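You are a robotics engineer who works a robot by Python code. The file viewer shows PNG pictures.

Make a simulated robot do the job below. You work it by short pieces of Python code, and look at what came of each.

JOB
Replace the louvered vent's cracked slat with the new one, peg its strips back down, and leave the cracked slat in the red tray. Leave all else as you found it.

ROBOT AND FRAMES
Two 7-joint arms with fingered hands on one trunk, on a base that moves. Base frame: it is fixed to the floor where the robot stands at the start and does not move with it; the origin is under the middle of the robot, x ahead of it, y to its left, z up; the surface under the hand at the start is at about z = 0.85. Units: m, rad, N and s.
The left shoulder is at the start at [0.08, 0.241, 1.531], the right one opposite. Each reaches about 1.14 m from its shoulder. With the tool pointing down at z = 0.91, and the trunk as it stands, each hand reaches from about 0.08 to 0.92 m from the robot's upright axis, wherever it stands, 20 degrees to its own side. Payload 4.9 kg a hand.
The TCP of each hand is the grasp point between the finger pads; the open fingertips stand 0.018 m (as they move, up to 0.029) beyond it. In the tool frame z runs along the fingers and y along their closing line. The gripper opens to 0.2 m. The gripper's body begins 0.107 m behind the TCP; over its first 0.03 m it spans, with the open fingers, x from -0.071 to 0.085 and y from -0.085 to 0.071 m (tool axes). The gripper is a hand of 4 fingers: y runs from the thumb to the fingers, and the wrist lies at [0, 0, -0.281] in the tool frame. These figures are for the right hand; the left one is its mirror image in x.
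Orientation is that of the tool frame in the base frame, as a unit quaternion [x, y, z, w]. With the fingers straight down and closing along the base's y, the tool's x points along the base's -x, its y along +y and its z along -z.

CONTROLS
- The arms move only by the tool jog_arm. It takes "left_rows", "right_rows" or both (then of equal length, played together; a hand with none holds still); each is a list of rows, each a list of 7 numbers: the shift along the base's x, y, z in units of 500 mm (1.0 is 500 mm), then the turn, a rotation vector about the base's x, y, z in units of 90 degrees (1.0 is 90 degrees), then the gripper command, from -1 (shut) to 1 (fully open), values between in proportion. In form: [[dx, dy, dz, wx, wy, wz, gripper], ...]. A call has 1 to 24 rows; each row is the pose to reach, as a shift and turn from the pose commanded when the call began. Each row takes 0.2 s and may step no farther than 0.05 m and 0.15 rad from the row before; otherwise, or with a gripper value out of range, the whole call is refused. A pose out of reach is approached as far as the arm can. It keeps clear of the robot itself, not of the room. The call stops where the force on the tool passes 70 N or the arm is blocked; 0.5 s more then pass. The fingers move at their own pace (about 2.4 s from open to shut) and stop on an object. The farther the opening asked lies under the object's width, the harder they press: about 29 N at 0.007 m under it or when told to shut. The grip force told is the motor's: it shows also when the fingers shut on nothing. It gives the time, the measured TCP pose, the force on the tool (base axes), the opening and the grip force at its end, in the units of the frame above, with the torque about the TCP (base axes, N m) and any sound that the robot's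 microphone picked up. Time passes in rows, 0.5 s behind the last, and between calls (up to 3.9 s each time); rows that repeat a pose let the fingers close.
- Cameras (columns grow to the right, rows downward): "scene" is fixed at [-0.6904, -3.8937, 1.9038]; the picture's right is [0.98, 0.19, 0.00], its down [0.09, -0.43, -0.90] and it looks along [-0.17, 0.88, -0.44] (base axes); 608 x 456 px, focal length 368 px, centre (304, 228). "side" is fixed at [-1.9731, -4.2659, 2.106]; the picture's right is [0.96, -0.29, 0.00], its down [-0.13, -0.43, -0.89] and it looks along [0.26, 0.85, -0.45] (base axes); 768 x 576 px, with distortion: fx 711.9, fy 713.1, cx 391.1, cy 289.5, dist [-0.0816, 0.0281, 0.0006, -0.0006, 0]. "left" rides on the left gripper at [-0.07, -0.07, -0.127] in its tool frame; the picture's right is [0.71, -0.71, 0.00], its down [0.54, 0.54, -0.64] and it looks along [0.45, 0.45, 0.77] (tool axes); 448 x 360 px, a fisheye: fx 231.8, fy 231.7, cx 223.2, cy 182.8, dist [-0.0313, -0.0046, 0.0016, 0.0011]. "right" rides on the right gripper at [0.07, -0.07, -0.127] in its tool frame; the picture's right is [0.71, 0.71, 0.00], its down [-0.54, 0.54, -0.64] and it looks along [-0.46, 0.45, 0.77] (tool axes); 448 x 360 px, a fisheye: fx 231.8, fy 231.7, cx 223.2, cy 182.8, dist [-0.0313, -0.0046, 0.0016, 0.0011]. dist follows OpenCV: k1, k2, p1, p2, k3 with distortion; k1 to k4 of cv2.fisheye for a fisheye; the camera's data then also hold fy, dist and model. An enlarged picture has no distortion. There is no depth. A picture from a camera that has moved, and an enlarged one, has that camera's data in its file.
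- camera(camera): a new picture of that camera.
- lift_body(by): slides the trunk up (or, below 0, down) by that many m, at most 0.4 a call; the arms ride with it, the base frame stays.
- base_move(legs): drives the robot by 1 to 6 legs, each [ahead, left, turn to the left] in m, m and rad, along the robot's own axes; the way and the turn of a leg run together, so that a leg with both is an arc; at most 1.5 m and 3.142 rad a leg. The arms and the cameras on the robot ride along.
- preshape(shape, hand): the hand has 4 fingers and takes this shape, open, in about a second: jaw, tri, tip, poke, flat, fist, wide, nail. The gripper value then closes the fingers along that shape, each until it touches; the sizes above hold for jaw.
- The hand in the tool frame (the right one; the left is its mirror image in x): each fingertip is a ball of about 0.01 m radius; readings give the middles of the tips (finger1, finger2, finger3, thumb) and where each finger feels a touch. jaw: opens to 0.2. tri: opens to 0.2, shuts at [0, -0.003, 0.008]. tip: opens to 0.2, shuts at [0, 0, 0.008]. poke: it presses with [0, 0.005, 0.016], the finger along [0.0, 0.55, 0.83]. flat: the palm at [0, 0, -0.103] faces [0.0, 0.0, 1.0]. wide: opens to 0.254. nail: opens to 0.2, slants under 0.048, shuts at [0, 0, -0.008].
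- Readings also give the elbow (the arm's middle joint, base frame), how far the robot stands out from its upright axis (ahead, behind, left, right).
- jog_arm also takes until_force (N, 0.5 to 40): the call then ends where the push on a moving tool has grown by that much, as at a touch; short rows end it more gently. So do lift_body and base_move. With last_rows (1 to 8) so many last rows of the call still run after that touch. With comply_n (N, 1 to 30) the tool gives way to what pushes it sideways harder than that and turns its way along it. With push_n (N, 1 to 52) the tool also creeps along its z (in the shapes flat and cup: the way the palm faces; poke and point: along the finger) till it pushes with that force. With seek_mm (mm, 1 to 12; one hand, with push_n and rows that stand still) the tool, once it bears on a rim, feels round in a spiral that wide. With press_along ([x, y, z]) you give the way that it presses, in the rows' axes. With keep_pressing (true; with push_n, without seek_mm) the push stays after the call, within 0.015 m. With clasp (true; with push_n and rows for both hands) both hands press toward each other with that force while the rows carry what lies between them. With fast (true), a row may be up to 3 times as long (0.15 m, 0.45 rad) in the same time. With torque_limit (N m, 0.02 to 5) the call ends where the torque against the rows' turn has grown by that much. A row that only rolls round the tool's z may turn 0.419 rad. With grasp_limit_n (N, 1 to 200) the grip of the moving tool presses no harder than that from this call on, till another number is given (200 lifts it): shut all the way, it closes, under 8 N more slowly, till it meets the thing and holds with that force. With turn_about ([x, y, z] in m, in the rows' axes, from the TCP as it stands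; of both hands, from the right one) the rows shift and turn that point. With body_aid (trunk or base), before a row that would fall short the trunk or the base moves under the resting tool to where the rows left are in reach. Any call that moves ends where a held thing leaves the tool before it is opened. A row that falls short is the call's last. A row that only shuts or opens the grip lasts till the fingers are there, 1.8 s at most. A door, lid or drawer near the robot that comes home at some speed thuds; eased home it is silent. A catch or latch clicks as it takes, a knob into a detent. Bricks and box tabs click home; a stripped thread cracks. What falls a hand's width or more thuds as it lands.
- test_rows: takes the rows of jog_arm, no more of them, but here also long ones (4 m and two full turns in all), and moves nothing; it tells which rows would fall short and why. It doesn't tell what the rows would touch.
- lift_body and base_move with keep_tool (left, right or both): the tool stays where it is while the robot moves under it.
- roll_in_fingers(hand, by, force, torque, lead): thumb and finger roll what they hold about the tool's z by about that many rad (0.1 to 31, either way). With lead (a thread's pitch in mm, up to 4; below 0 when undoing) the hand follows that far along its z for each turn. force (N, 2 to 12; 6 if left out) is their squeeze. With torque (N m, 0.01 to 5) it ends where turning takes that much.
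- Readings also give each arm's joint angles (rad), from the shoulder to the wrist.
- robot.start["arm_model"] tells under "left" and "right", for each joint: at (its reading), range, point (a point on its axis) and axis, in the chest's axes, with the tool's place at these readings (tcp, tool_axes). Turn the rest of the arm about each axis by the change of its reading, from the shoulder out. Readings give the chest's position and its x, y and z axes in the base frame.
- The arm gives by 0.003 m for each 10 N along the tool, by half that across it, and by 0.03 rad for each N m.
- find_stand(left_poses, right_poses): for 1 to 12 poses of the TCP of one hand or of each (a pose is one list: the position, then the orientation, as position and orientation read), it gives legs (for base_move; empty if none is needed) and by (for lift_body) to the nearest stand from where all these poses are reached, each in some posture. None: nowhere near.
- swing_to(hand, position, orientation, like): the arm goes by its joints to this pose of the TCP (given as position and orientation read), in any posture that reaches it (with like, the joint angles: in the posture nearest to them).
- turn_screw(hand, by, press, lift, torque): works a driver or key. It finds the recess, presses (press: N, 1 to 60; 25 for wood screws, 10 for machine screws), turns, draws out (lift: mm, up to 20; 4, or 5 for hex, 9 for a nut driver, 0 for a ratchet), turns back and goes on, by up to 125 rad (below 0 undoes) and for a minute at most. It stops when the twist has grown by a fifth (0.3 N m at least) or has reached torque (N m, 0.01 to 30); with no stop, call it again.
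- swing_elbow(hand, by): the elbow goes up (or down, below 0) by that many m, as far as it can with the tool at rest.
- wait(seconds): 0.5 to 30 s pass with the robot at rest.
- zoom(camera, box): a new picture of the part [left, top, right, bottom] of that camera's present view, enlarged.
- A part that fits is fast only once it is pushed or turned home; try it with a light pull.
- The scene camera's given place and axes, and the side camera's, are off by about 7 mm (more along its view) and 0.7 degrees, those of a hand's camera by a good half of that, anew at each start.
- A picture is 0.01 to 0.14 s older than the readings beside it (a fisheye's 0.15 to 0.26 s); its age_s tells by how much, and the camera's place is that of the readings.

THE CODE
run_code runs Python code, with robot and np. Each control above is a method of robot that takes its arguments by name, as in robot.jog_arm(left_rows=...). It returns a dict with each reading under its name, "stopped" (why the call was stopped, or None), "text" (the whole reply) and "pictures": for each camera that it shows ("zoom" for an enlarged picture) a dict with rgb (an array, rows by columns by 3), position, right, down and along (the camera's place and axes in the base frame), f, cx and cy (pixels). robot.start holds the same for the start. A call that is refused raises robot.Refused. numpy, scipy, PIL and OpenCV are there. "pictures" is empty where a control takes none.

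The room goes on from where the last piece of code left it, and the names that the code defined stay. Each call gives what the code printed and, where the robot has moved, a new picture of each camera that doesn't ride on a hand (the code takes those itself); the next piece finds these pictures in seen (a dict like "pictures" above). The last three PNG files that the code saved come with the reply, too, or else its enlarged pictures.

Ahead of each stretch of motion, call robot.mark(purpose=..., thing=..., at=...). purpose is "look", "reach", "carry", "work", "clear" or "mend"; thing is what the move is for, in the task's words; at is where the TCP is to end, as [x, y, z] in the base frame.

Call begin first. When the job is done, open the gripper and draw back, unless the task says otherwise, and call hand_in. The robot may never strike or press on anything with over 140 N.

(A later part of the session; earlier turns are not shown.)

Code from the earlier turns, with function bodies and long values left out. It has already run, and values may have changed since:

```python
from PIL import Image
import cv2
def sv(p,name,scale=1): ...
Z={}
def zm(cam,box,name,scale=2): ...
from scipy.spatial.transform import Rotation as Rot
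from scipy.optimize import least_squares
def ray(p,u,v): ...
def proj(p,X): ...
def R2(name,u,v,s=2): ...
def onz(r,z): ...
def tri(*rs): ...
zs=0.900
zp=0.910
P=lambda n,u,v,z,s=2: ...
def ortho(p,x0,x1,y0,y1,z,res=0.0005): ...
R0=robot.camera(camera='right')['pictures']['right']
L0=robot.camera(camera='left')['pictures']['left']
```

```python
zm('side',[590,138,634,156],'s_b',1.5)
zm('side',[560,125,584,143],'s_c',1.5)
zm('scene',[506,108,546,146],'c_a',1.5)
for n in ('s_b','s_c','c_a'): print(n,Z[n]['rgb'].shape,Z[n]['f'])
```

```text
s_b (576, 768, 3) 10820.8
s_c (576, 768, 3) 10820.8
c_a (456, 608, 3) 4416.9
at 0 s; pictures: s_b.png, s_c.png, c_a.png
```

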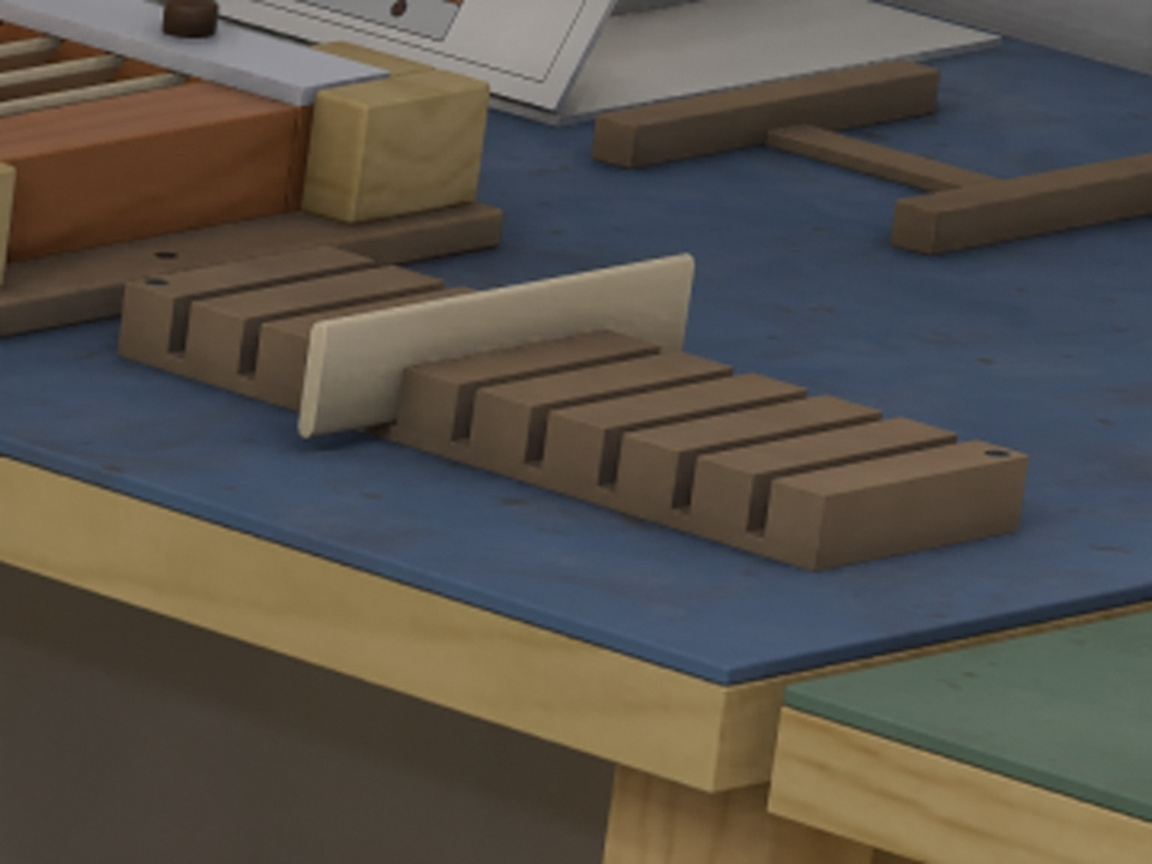

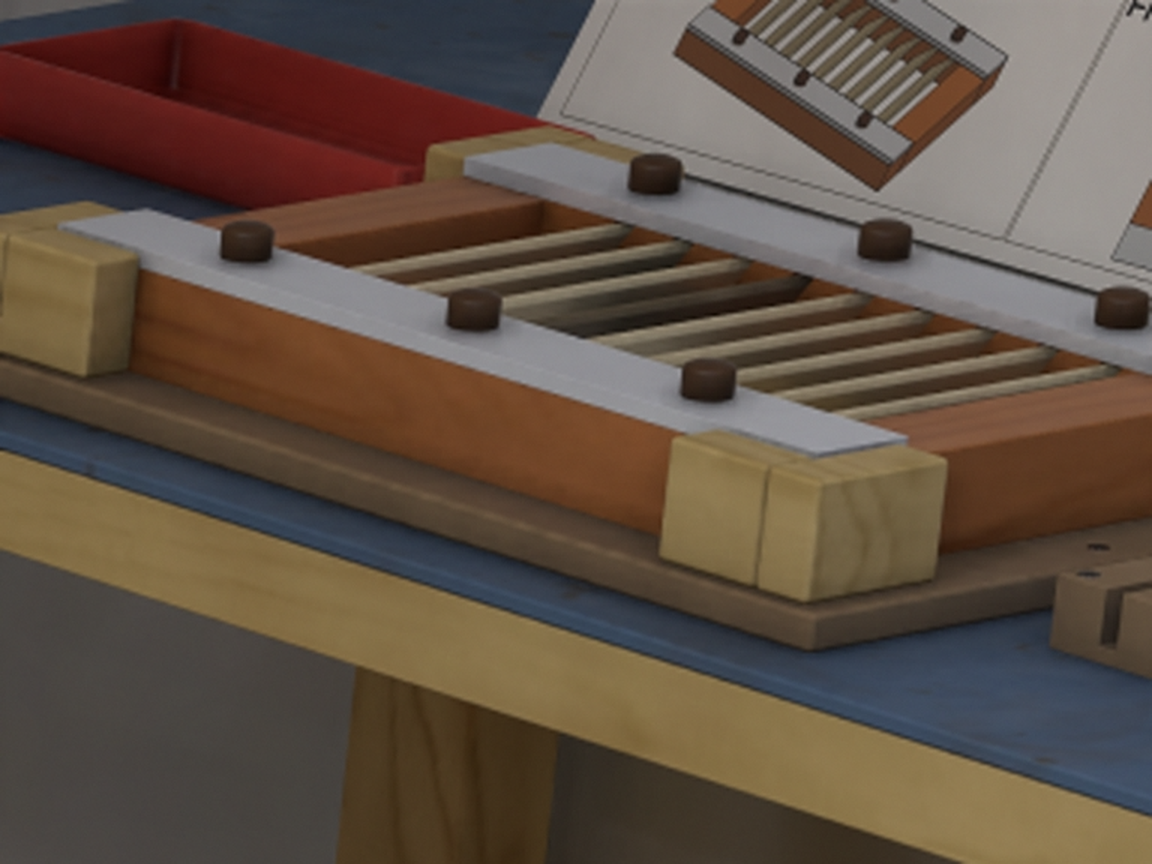

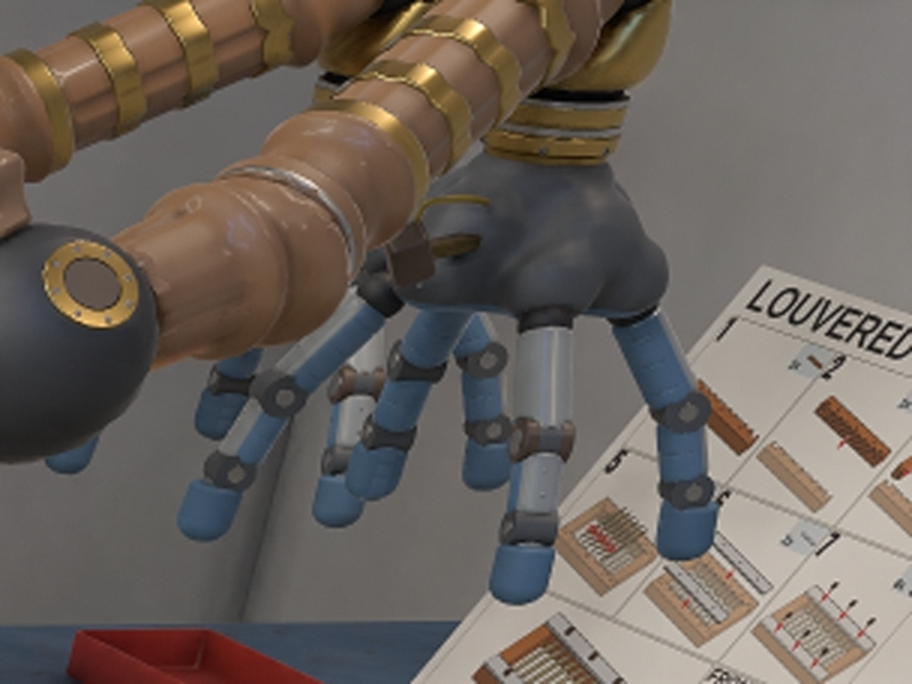

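```python
TH=np.radians(13.0); C=np.array([0.694,0.041,0.0])
def frame():
    return np.array([np.cos(TH),np.sin(TH),0]),np.array([-np.sin(TH),np.cos(TH),0])
U,V=frame(); Zv=np.array([0,0,1.0])
def loc(X): X=np.array(X)-C; return np.array([X@U,X@V,X[2]])
def wor(u,v,z): return C+u*U+v*V+z*Zv
def onplane(r,n,p0): o,d=r; return o+d*((p0-o)@n)/(d@n)
print('sheet left bottom',loc(P('l_c',154,368,0.852)),'right bottom',loc(P('r_e',820,460,0.852)), 'stand',loc(P('r_e',574,752,0.852)))
zm('scene',[485,110,575,178],'c_b',1)
vr=loc(P('r_e',820,460,0.852))[1]
print('sheet r bottom',loc(onplane(R2('c_b',416,327,1),V,wor(0,vr,0))),'top',loc(onplane(R2('c_b',572,145,1),V,wor(0,vr,0))))
pts=[(205,80),(293,120),(377,160),(460,200),(540,238),(617,274),(690,308),(760,340)]
print([loc(P('r_c',u,v,0.893)) for u,v in pts])
print('cam',loc(Z['r_c']['position']))
print('left view top edges',[loc(P('l_a',u,v,0.893)) for u,v in [(400,715),(468,655),(548,588),(636,510),(745,415),(873,305)]])
print('holes',[loc(P('r_c',u,v,0.87)) for u,v in [(248,367),(346,407),(440,446),(529,483),(616,518),(698,552)]])
print('tray',[loc(P('l_c',u,v,0.88)) for u,v in [(462,172),(748,368),(448,858),(228,762)]])
print('new slat',[loc(P('r_d',u,v,0.891)) for u,v in [(606,388),(482,730)]])
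print('table edge',loc(P('r_d',445,0,0.85)),loc(P('r_d',895,340,0.85)), loc(onz(ray(L0,252,251),0.85)),loc(onz(ray(L0,370,143),0.85)))
def Rdown(yaw): return Rot.from_euler('z',yaw)*Rot.from_quat([0,1,0,0])
def pose(p,R): return list(p)+list(R.as_quat())
ps=[pose(wor(0.175,0.15,0.89),Rdown(TH)),pose(wor(0.175,-0.03,0.89),Rdown(TH)),pose(wor(-0.083,-0.1,0.91),Rdown(TH)),pose(wor(-0.02,-0.333,0.89),Rdown(TH)),pose(wor(0,0.02,0.89),Rot.from_rotvec(U*np.radians(45))*Rdown(TH))]
print(robot.find_stand(right_poses=ps)['text'])
print(robot.find_stand(right_poses=ps+[pose(wor(0.144,0.331,0.885),Rdown(TH+np.pi/2))])['text'])
```

```text
sheet left bottom [0.2452 0.3265 0.852 ] right bottom [ 0.2485 -0.0982  0.852 ] stand [ 0.4398 -0.0991  0.852 ]
sheet r bottom [ 0.228  -0.0982  0.9311] top [ 0.3741 -0.0982  1.1901]
[array([ 0.0665, -0.1144,  0.893 ]), array([ 0.0662, -0.0885,  0.893 ]), array([ 0.0664, -0.0625,  0.893 ]), array([ 0.0667, -0.0357,  0.893 ]), array([ 0.0669, -0.0089,  0.893 ]), array([0.0669, 0.0176, 0.893 ]), array([0.0669, 0.0437, 0.893 ]), array([0.0667, 0.0694, 0.893 ])]
cam [-0.1911 -0.2763  1.2344]
left view top edges [array([-0.0659,  0.0924,  0.893 ]), array([-0.0659,  0.066 ,  0.893 ]), array([-0.0672,  0.0396,  0.893 ]), array([-0.0669,  0.014 ,  0.893 ]), array([-0.0672, -0.0128,  0.893 ]), array([-0.0679, -0.0391,  0.893 ])]
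holes [array([ 0.1757, -0.0305,  0.87  ]), array([0.1757, 0.0057, 0.87  ]), array([0.176 , 0.0422, 0.87  ]), array([0.1762, 0.0782, 0.87  ]), array([0.176 , 0.1145, 0.87  ]), array([0.1762, 0.1505, 0.87  ])]
tray [array([0.1854, 0.2319, 0.88  ]), array([0.1046, 0.2309, 0.88  ]), array([0.1029, 0.4309, 0.88  ]), array([0.1858, 0.4303, 0.88  ])]
new slat [array([-0.0946, -0.332 ,  0.891 ]), array([ 0.0497, -0.3328,  0.891 ])]
table edge [-0.153  -0.4136  0.85  ] [-0.1516 -0.2569  0.85  ] [-0.1464  0.5433  0.85  ] [-0.1442  0.1917  0.85  ]
legs: [[0.15, 0.075, 0.0], [0.0, 0.0, 0.262]]
by: -0.1
legs: [[0.15, 0.075, 0.0], [0.0, 0.0, 0.524]]
by: -0.1
at 0 s; pictures: scene, side, c_b.png
```

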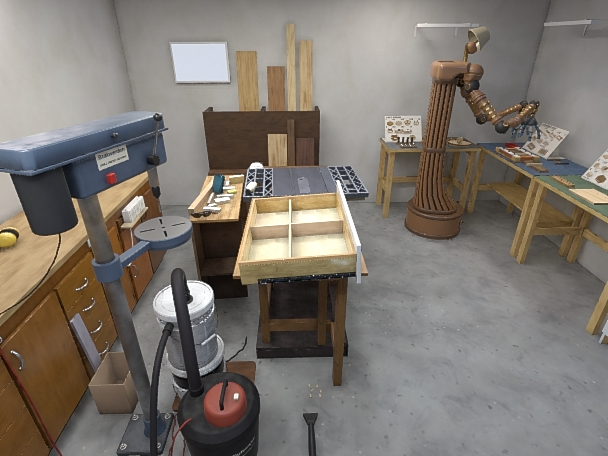

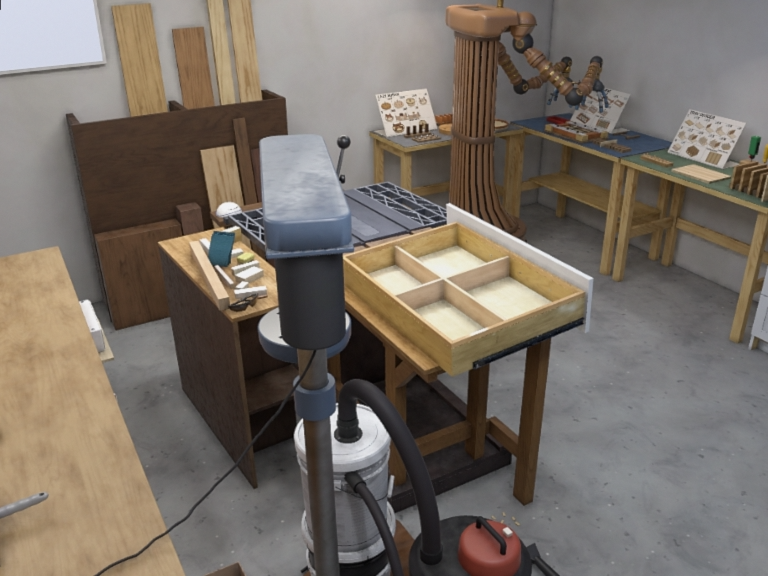

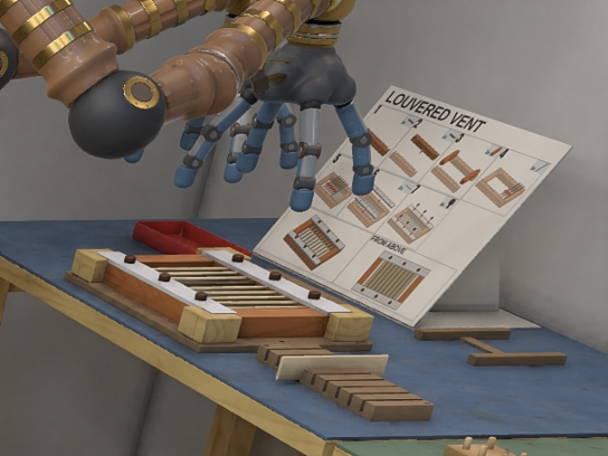

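```python
AM=robot.start['arm_model']
def fk(side,q,full=False):
    m=AM[side]; R=np.eye(3); t=np.zeros(3); pts=[]
    for i in range(7):
        a=np.array(m['axis'][i]); a=a/np.linalg.norm(a); p=np.array(m['point'][i])
        pts.append(R@p+t)
        Ri=Rot.from_rotvec(a*(q[i]-m['at'][i])).as_matrix()
        t=R@(p-Ri@p)+t; R=R@Ri
    T=np.array(m['tool_axes']).T
    out=(R@np.array(m['tcp'])+t, R@T)
    return out+(pts,) if full else out
def ik(side,p,R,base,q0=None,w=0.01):
    bx,by,h,cz=base
    Rb=Rot.from_euler('z',h).as_matrix()
    pl=Rb.T@(np.array(p)-np.array([bx,by,cz]))-np.array([0.007,0,0]); Rl=Rb.T@R.as_matrix()
    m=AM[side]; lo,hi=np.array(m['range']).T
    q0=np.clip(np.array(m['at'] if q0 is None else q0),lo+1e-3,hi-1e-3)
    def f(q):
        a,b=fk(side,q)
        return np.r_[(a-pl)*10,Rot.from_matrix(b@Rl.T).as_rotvec(),w*(q-q0)]
    s=least_squares(f,q0,bounds=(lo,hi))
    return s.x,np.linalg.norm(s.fun[:3])/10,np.linalg.norm(s.fun[3:6])
T45=Rot.from_rotvec(U*np.radians(40))
tests={'blockL':(wor(0.175,0.15,0.89),Rdown(TH)),'blockL90':(wor(0.175,0.15,0.89),Rdown(TH+np.pi/2)),'blockL-90':(wor(0.175,0.15,0.89),Rdown(TH-np.pi/2)),'nearR':(wor(-0.083,-0.1,0.91),Rdown(TH)),'nearRhi':(wor(-0.083,-0.1,1.0),Rdown(TH)),
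'rack':(wor(-0.02,-0.333,0.89),Rdown(TH)),'slat':(wor(0,0.02,0.89),T45*Rdown(TH)),'tray':(wor(0.144,0.331,0.885),Rdown(TH+np.pi/2)),'tray-':(wor(0.144,0.331,0.885),Rdown(TH-np.pi/2)),
'traytilt':(wor(0.144,0.331,0.885),Rot.from_rotvec(V*np.radians(-40))*Rdown(TH-np.pi/2))}
for base in [(0.165,0.02,TH,1.532),(0.17,0.06,np.radians(20),1.532),(0.17,0.06,np.radians(20),1.45)]:
    print(base, loc([base[0],base[1],0]))
    for k,(p,R) in tests.items():
        q,e,er=ik('right',p,R,base); print(' ',k,q.round(2),round(e,4),round(er,3))
```

```text
(0.165, 0.02, np.float64(0.22689280275926285), 1.532) [-0.5202  0.0985  0.    ]
  blockL [ 0.14  0.81 -1.24  1.13  0.76 -1.49 -0.68] 0.0 0.0
  blockL90 [ 0.17  0.91 -1.44  1.13  0.92 -1.4  -2.17] 0.0 0.0
  blockL-90 [ 0.07  0.71 -1.01  1.13  0.59 -1.56  0.8 ] 0.0 0.0
  nearR [ 1.34  0.79 -2.12  2.11  0.66 -1.62 -0.59] 0.0 0.0
  nearRhi [ 1.33  0.77 -1.96  2.27  0.74 -1.84 -0.58] 0.0 0.0
  rack [ 1.6   0.83 -1.91  1.84  0.77 -1.52 -1.18] 0.0 0.0
  slat [ 1.47  0.46 -1.87  1.75  1.08 -1.31 -1.19] 0.0 0.0
  tray [-0.32  0.99 -1.28  0.7   0.98 -1.3  -2.12] 0.0 0.001
  tray- [-0.37  0.91 -1.    0.7   0.75 -1.37  0.95] 0.0 0.0
  traytilt [-0.21  0.6  -1.16  1.2  -0.14 -1.29  1.38] 0.0 0.0
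(0.17, 0.06, np.float64(0.3490658503988659), 1.532) [-0.5063  0.1364  0.    ]
  blockL [ 0.47  0.7  -1.31  1.37  0.68 -1.58 -0.68] 0.0 0.0
  blockL90 [ 0.5   0.87 -1.56  1.37  0.88 -1.45 -2.12] 0.0 0.0
  blockL-90 [ 0.37  0.56 -1.03  1.37  0.48 -1.67  0.75] 0.0 0.0
  nearR [ 1.59  0.93 -2.25  2.2   0.68 -1.52 -0.58] 0.0 0.0
  nearRhi [ 1.61  0.92 -2.09  2.37  0.77 -1.73 -0.57] 0.0 0.0
  rack [ 1.85  0.92 -1.99  1.88  0.82 -1.45 -1.23] 0.0 0.0
  slat [ 1.01 -0.15 -0.63  1.84  0.61 -1.86 -1.69] 0.0 0.0
  tray [ 0.05  0.9  -1.41  1.09  0.91 -1.4  -1.98] 0.0 0.0
  tray- [-0.05  0.72 -0.99  1.09  0.59 -1.54  1.01] 0.0 0.0
  traytilt [ 0.11  0.43 -1.22  1.43 -0.26 -1.35  1.28] 0.0 0.0
(0.17, 0.06, np.float64(0.3490658503988659), 1.45) [-0.5063  0.1364  0.    ]
  blockL [ 0.49  0.75 -1.27  1.52  0.73 -1.73 -0.62] 0.0 0.0
  blockL90 [ 0.53  0.93 -1.51  1.52  0.93 -1.59 -2.06] 0.0 0.0
  blockL-90 [ 0.37  0.59 -0.98  1.52  0.51 -1.84  0.79] 0.0 0.0
  nearR [ 1.61  0.92 -2.11  2.35  0.76 -1.71 -0.57] 0.0 0.0
  nearRhi [ 1.58  0.84 -1.88  2.48  0.88 -1.97 -0.57] 0.0 0.0
  rack [ 1.87  0.94 -1.87  2.02  0.88 -1.62 -1.22] 0.0 0.0
  slat [ 1.75  0.62 -1.96  2.01  1.19 -1.37 -1.08] 0.0 0.0
  tray [ 0.11  0.96 -1.39  1.26  0.94 -1.54 -1.91] 0.0 0.0
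  tray- [-0.02  0.74 -0.95  1.26  0.59 -1.72  1.04] 0.0 0.0
  traytilt [ 0.12  0.46 -1.2   1.6  -0.22 -1.52  1.2 ] 0.0 0.0
at 0 s; pictures: none, as the robot has not moved
```

```python
robot.mark(purpose='reach',thing='louvered vent',at=[0.84,0.02,1.105])
S=robot.base_move(legs=[[0.172,0.018,0.275]])
print(S['text'])
def cam(side,name=None,scale=2):
    p=robot.camera(camera=side)['pictures'][side]
    if name: Z[name]=p; sv(p,name+'.png',scale)
    return p
cam('right','R1'); cam('left','L1')
print(loc(S['right_position']),loc(S['left_position']))
```

```text
t: 2.5
left_position: [0.7832, 0.5564, 1.023]
left_orientation: [-0.137, 0.991, -0.001, -0.001]
left_ft_force: [0.1, -1.0, -0.7]
left_ft_torque: [-0.03, -0.01, 0.01]
left_finger_gap: 0.2
left_finger_force: 0.1
left_shape: jaw
left_fingertips: [[-0.1098, -0.0005, 0.0081], [0.0003, 0.1099, 0.0078], [0.1096, -0.0001, 0.0078], [0.0004, -0.1103, 0.008]]
left_joint angles: [0.035, 0.536, 0.143, 1.485, -0.08, -2.012, 1.377]
left_elbow: [0.4273, 0.3843, 1.1667]
right_position: [0.8377, 0.0219, 1.1049]
right_orientation: [-0.138, 0.99, 0.0, -0.001]
right_ft_force: [-0.7, -1.1, 1.3]
right_ft_torque: [-0.01, -0.02, 0.03]
right_finger_gap: 0.1999
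right_finger_force: 0.1
right_shape: jaw
right_fingertips: [[0.1085, 0.0001, 0.0088], [0.0, 0.1097, 0.0079], [-0.1089, 0.0002, 0.0088], [0.0003, -0.1106, 0.0077]]
right_joint angles: [0.796, 0.815, -1.246, 1.887, 0.869, -2.018, -0.777]
right_elbow: [0.6199, -0.3026, 1.2362]
trunk travel left (down, up): [-0.549, 0.291]
robot x, y, heading: [0.1647, 0.043, 0.275]
stands out: [0.853, 0.3, 0.449, 0.542]
chest position: [0.1755, 0.0433, 1.5321]
chest axes: [[0.9622, 0.2724, -0.0052], [-0.2724, 0.9622, 0.0002], [0.005, 0.0012, 1.0]]
[ 0.1357 -0.0509  1.1049] [0.2029 0.4821 1.023 ]
at 3 s; pictures: scene, side, R1.png, L1.png
```

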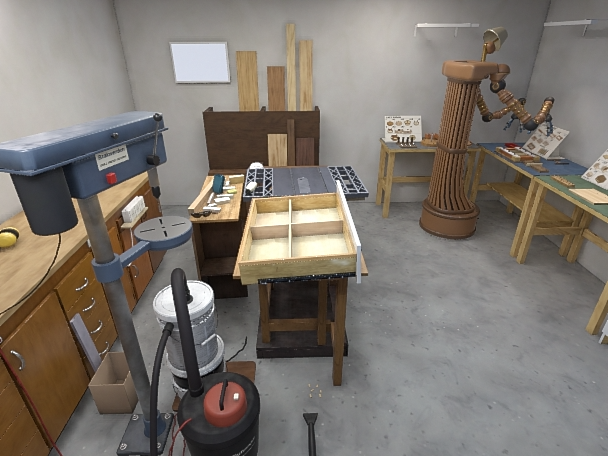

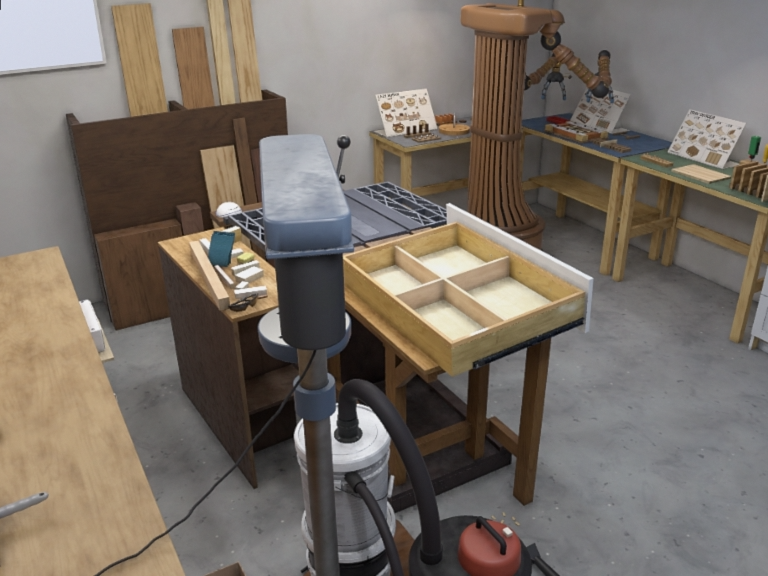

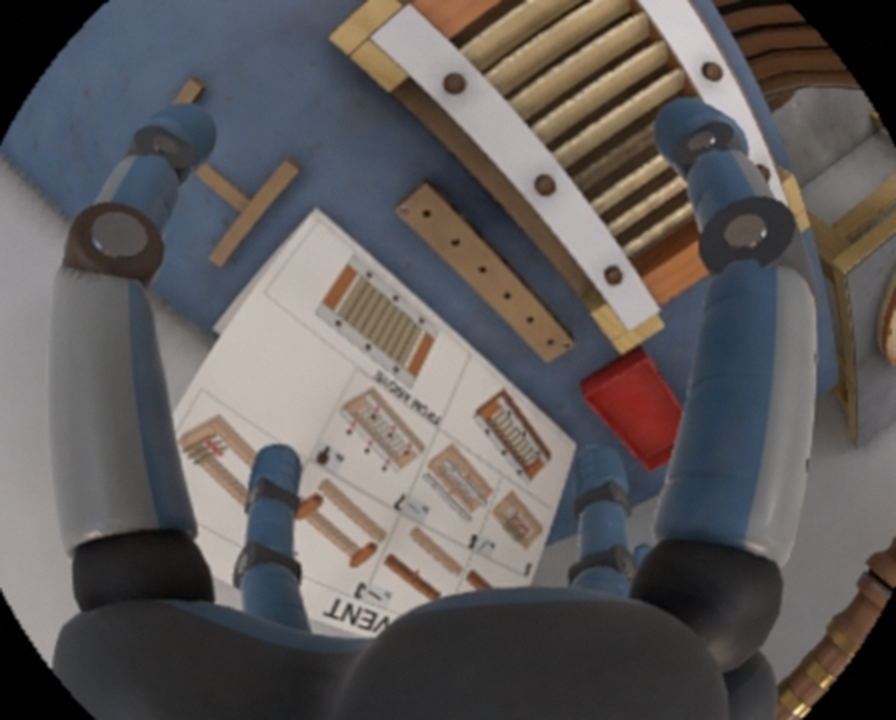

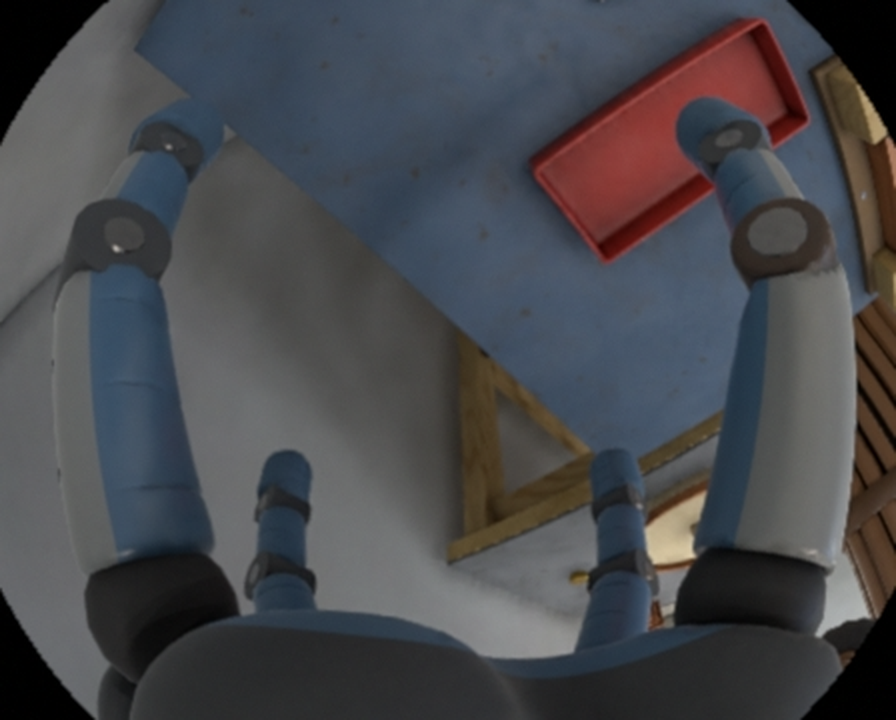

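```python
zm('right',[150,185,300,320],'r1_sheet')
zm('right',[190,85,295,190],'r1_block')
zm('right',[175,0,290,115],'r1_far')
```

```text
at 3 s; pictures: r1_sheet.png, r1_block.png, r1_far.png
```

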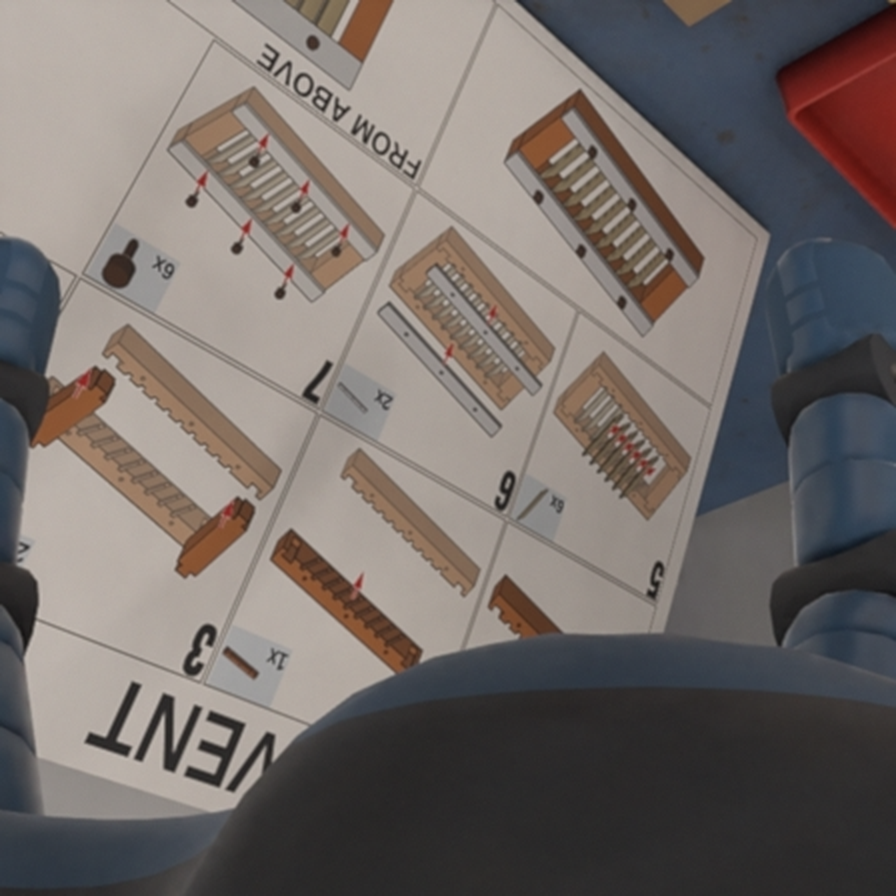

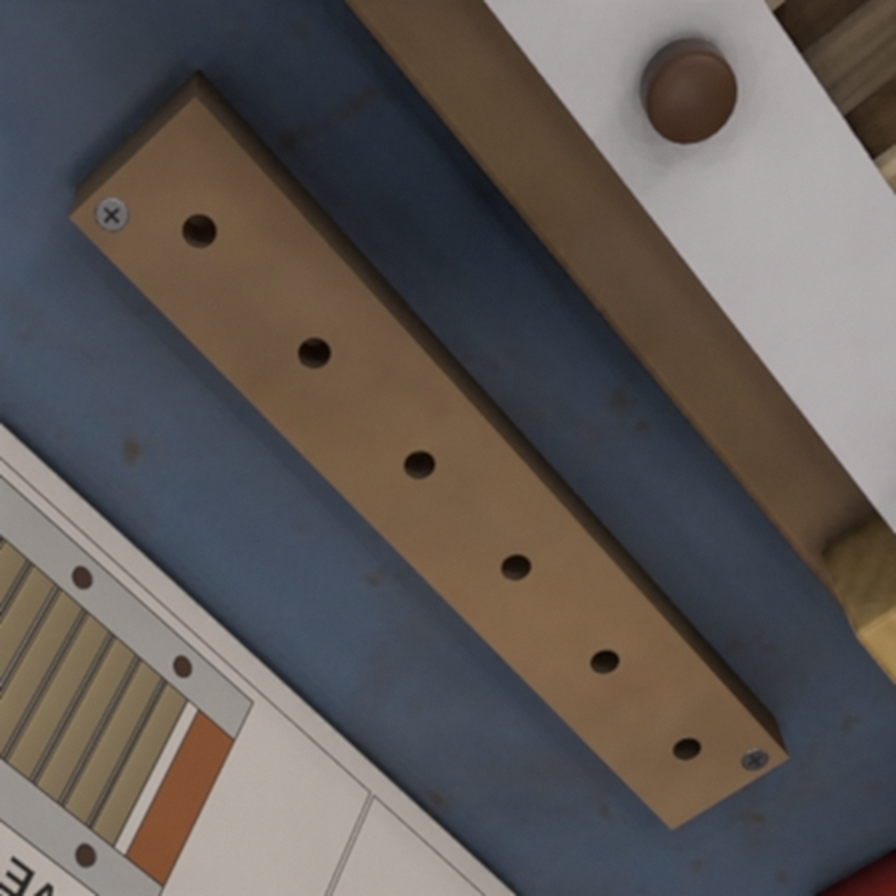

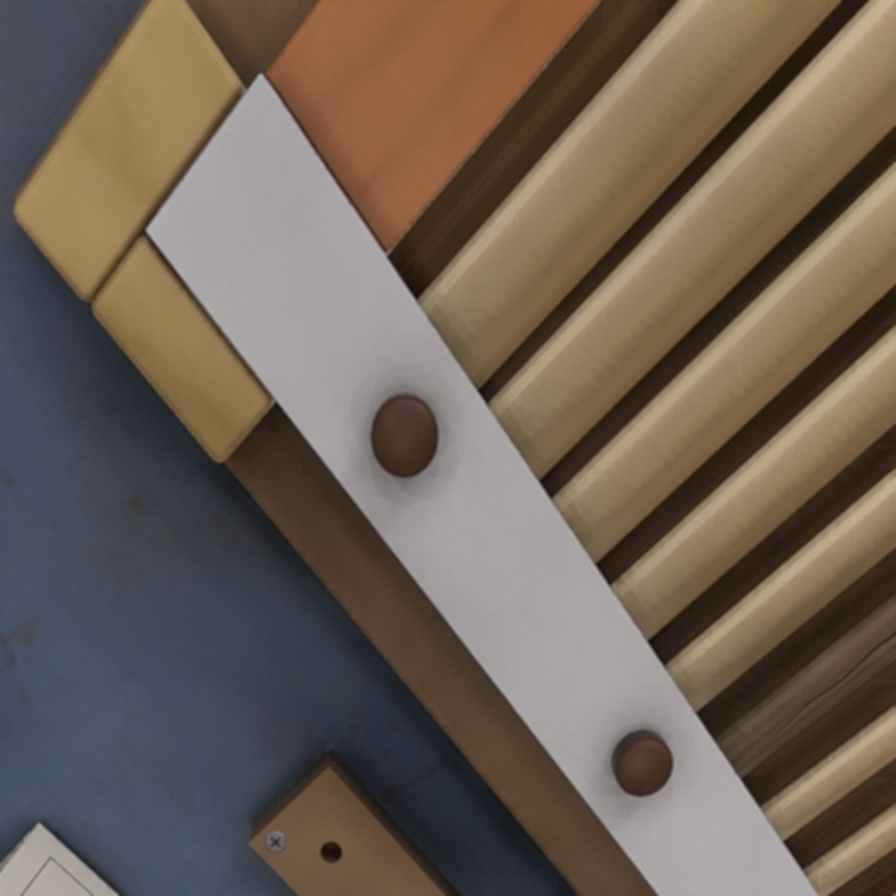

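```python
h0=[(248,367),(346,407),(440,446),(529,483),(616,518),(698,552)]
h1=[(199,230),(314,352),(419,464),(516,567),(604,661),(687,748)]
for a,b in zip(h0,h1):
    X,e=tri(R2('r_c',*a),R2('r1_block',*b)); print(loc(X),e)
X,e=tri(R2('r_c',217,192),R2('r1_far',405,436)); print('peg',loc(X),e)
X,e=tri(R2('r_c',537,334),R2('r1_block',692,97)); print('peg',loc(X),e)
X,e=tri(R2('r_c',22,12),R2('r1_far',261,73)); print('strip corner',loc(X),e)
X,e=tri(R2('r_e',828,182),R2('r1_far',146,230)); print('strip corner',loc(X),e)
def zr(cam,box,name,scale=2):
    a=zm(cam,box,name,scale); Image.open(name+'.png').rotate(215-0,expand=False).save(name+'.png')
zr('right',[150,195,215,260],'sh1')
zr('right',[150,235,215,300],'sh2')
zm('right',[280,90,345,155],'r1_farL')
```

```text
[ 0.174  -0.0308  0.8714] [0.0007, 0.0007]
[0.174  0.0051 0.8715] [0.0006, 0.0006]
[0.174  0.041  0.8719] [0.0004, 0.0004]
[0.174  0.0767 0.8721] [0.0005, 0.0005]
[0.1742 0.1128 0.8717] [0.0002, 0.0002]
[0.174  0.1483 0.8722] [0.0003, 0.0003]
peg [ 0.0821 -0.1002  0.9112] [0.0008, 0.0008]
peg [ 0.0824 -0.0001  0.9111] [0.0005, 0.0005]
strip corner [ 0.0642 -0.165   0.9014] [0.001, 0.001]
strip corner [ 0.0999 -0.1648  0.9024] [0.0007, 0.0007]
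at 3 s; pictures: sh1.png, sh2.png, r1_farL.png
```

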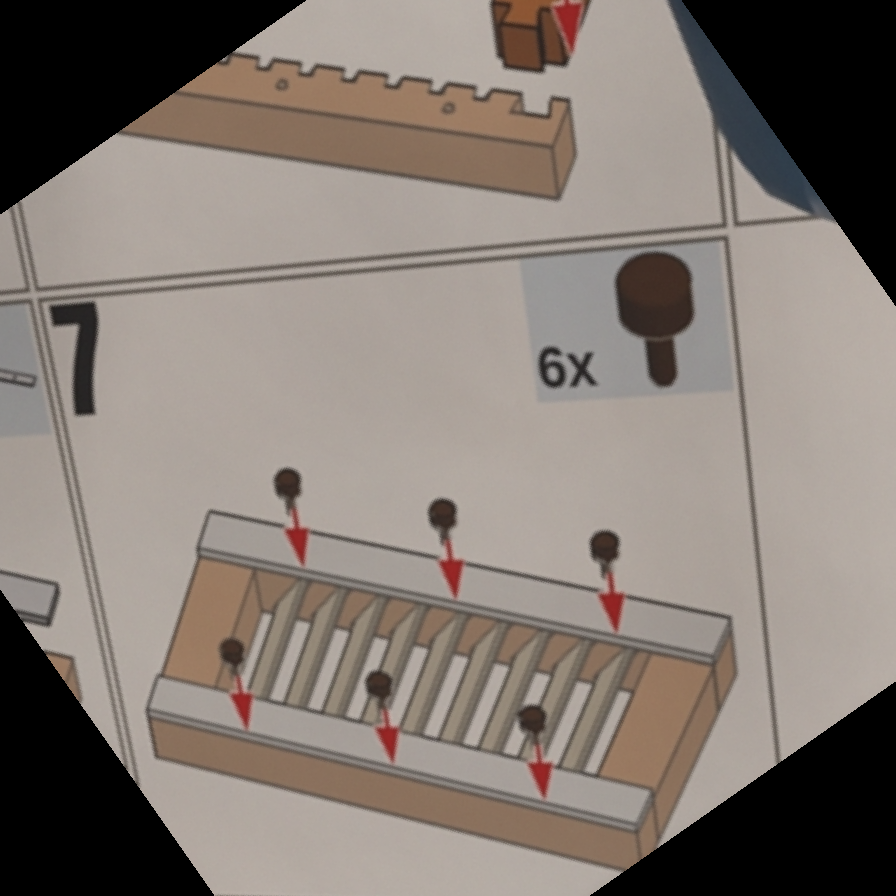

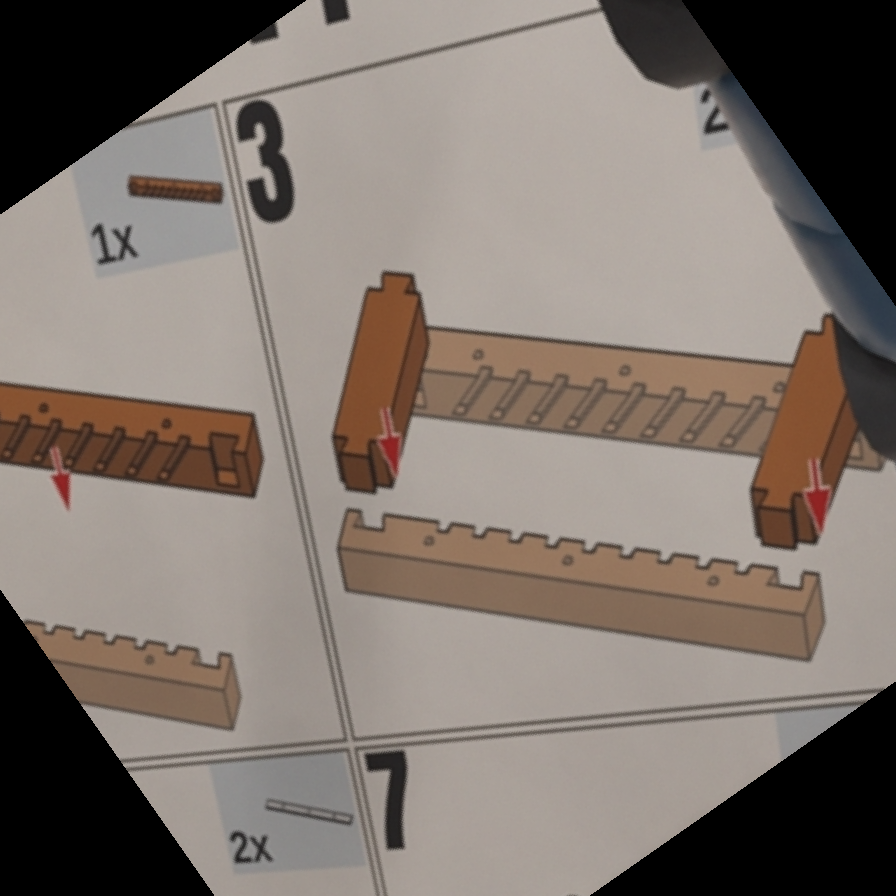

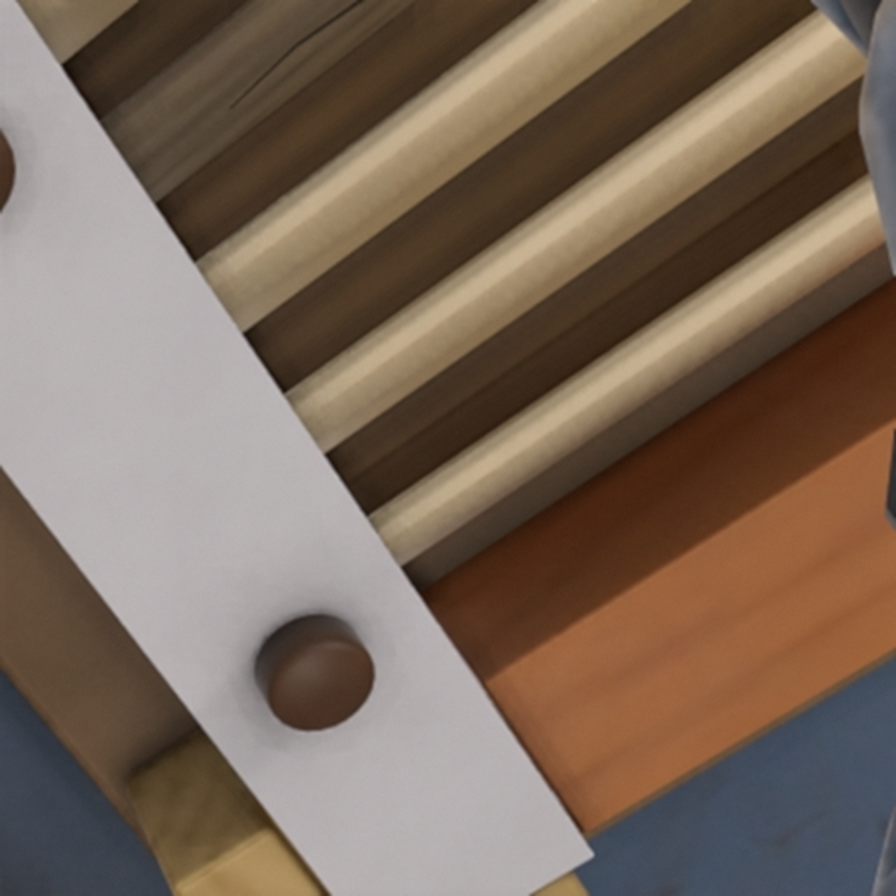

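```python
from scipy.spatial.transform import Slerp
LOG=[]
def cur(side='right'):
    return np.array(S[side+'_position']),Rot.from_quat(S[side+'_orientation'])
def g_of(gap): return float(np.clip(gap/0.1-1,-1,1))
GR={'right':1.0,'left':1.0}
def make_rows(side,wps,vmax=0.035,wmax=0.12,blend=0.3,n=None,hold=0,gstart=None):
    """wps: list of (pos,R,grip or None). smooth eased path from the measured pose"""
    p0,R0_=cur(side)
    Ps=[p0]+[np.array(w[0],float) for w in wps]; Rs=[R0_]+[w[1] for w in wps]
    Gs=[]; g=GR[side]
    for w in wps:
        g=g if (len(w)<3 or w[2] is None) else w[2]; Gs.append(g)
    seg=[max(np.linalg.norm(Ps[i+1]-Ps[i])/vmax,(Rs[i+1]*Rs[i].inv()).magnitude()/wmax,0.05) for i in range(len(wps))]
    cs=np.r_[0,np.cumsum(seg)]; L=cs[-1]
    if n is None: n=int(np.ceil(L+1.0))
    t=np.arange(1,n+1)/n; a=min(0.5,1.0/max(n-0,1)*1.2)
    vm=1/(1-a); s=np.where(t<a,vm*t*t/(2*a),np.where(t>1-a,1-vm*(1-t)**2/(2*a),vm*(t-a/2)))*L
    sl=Slerp(cs,Rot.concatenate(Rs)); rows=[]
    for si in np.clip(s,0,L):
        p=np.array([np.interp(si,cs,[q[k] for q in Ps]) for k in range(3)])
        i=min(np.searchsorted(cs,si-1e-9)-1,len(wps)-1); i=max(i,0)
        rows.append(list((p-p0)/0.5)+list((sl(si)*R0_.inv()).as_rotvec()/(np.pi/2))+[Gs[i]])
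    rows+= [rows[-1]]*hold
    return [[float(x) for x in r] for r in rows]
def show(side='right'):
    p,R=cur(side); M=R.as_matrix()
    print('t',S['t'],'stop',S['stopped'],'loc',loc(p),'zaxis',np.array([M[:,2]@U,M[:,2]@V,M[2,2]]),'yaw',round(np.degrees(np.arctan2(-M[:,1]@U,M[:,1]@V)),2),'F',np.array([np.dot(S[side+'_ft_force'],U),np.dot(S[side+'_ft_force'],V),S[side+'_ft_force'][2]]).round(1),'gap',S[side+'_finger_gap'],'gf',S[side+'_finger_force'])
def jog(side,rows,**kw):
    global S
    S=robot.jog_arm(**{side+'_rows':rows},**kw); GR[side]=rows[-1][6]; LOG.append(S); show(side); return S
def go(wps,side='right',jk={},**kw): return jog(side,make_rows(side,wps,**kw),**jk)
RP=Rdown(TH-np.pi/4)
tgt=wor(0.0825,-0.1,0.975)
robot.mark(purpose='reach',thing='far right peg',at=list(tgt))
rows=make_rows('right',[(tgt,RP,g_of(0.032))],n=10)
print(robot.test_rows(right_rows=rows)['text'])
jog('right',rows); print(S['text'])
cam('right','R2')
zm('right',[164,90,284,210],'r2_a')
zm('side',[570,95,618,131],'s2',1.5)
```

```text
every row is in reach
right fingertips at the last pose, as now bent (base frame): [[0.703, 0.02, 0.968], [0.853, 0.055, 0.968], [0.888, -0.096, 0.968], [0.737, -0.131, 0.968]]
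t 5.7 stop None loc [ 0.0803 -0.0985  0.9764] zaxis [-0.0018  0.001  -1.    ] yaw -44.8 F [ 0.6  0.1 -0.5] gap 0.0333 gf 0.1
t: 5.7
left_position: [0.7824, 0.5567, 1.0237]
left_orientation: [-0.137, 0.991, 0.0, -0.001]
left_ft_force: [-0.4, 0.0, -0.7]
left_ft_torque: [0.01, 0.0, 0.02]
left_finger_gap: 0.2
left_finger_force: 0.0
left_shape: jaw
left_fingertips: [[-0.1098, -0.0005, 0.0081], [0.0003, 0.1099, 0.0078], [0.1096, -0.0001, 0.0078], [0.0004, -0.1103, 0.008]]
left_joint angles: [0.035, 0.536, 0.143, 1.482, -0.08, -2.009, 1.377]
left_elbow: [0.4304, 0.381, 1.1704]
right_position: [0.7944, -0.0369, 0.9764]
right_orientation: [0.274, 0.962, 0.0, -0.001]
right_ft_force: [0.6, 0.2, -0.5]
right_ft_torque: [0.03, -0.03, 0.01]
right_finger_gap: 0.0333
right_finger_force: 0.1
right_shape: jaw
right_fingertips: [[0.0229, -0.0004, 0.0067], [0.0, 0.0233, 0.0075], [-0.0236, 0.0004, 0.0065], [-0.0007, -0.0263, 0.0069]]
right_joint angles: [1.11, 0.815, -1.665, 1.904, 0.822, -1.728, 0.031]
right_elbow: [0.5561, -0.3804, 1.2215]
right joints allow a turn about the tool's z of: [3.316, -3.491]
trunk travel left (down, up): [-0.549, 0.291]
robot x, y, heading: [0.1646, 0.0429, 0.275]
stands out: [0.853, 0.3, 0.448, 0.605]
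chest position: [0.1739, 0.0425, 1.5308]
chest axes: [[0.9622, 0.2722, -0.0044], [-0.2722, 0.9622, 0.0006], [0.0043, 0.0007, 1.0]]
at 6 s; pictures: scene, side, R2.png, r2_a.png, s2.png
```

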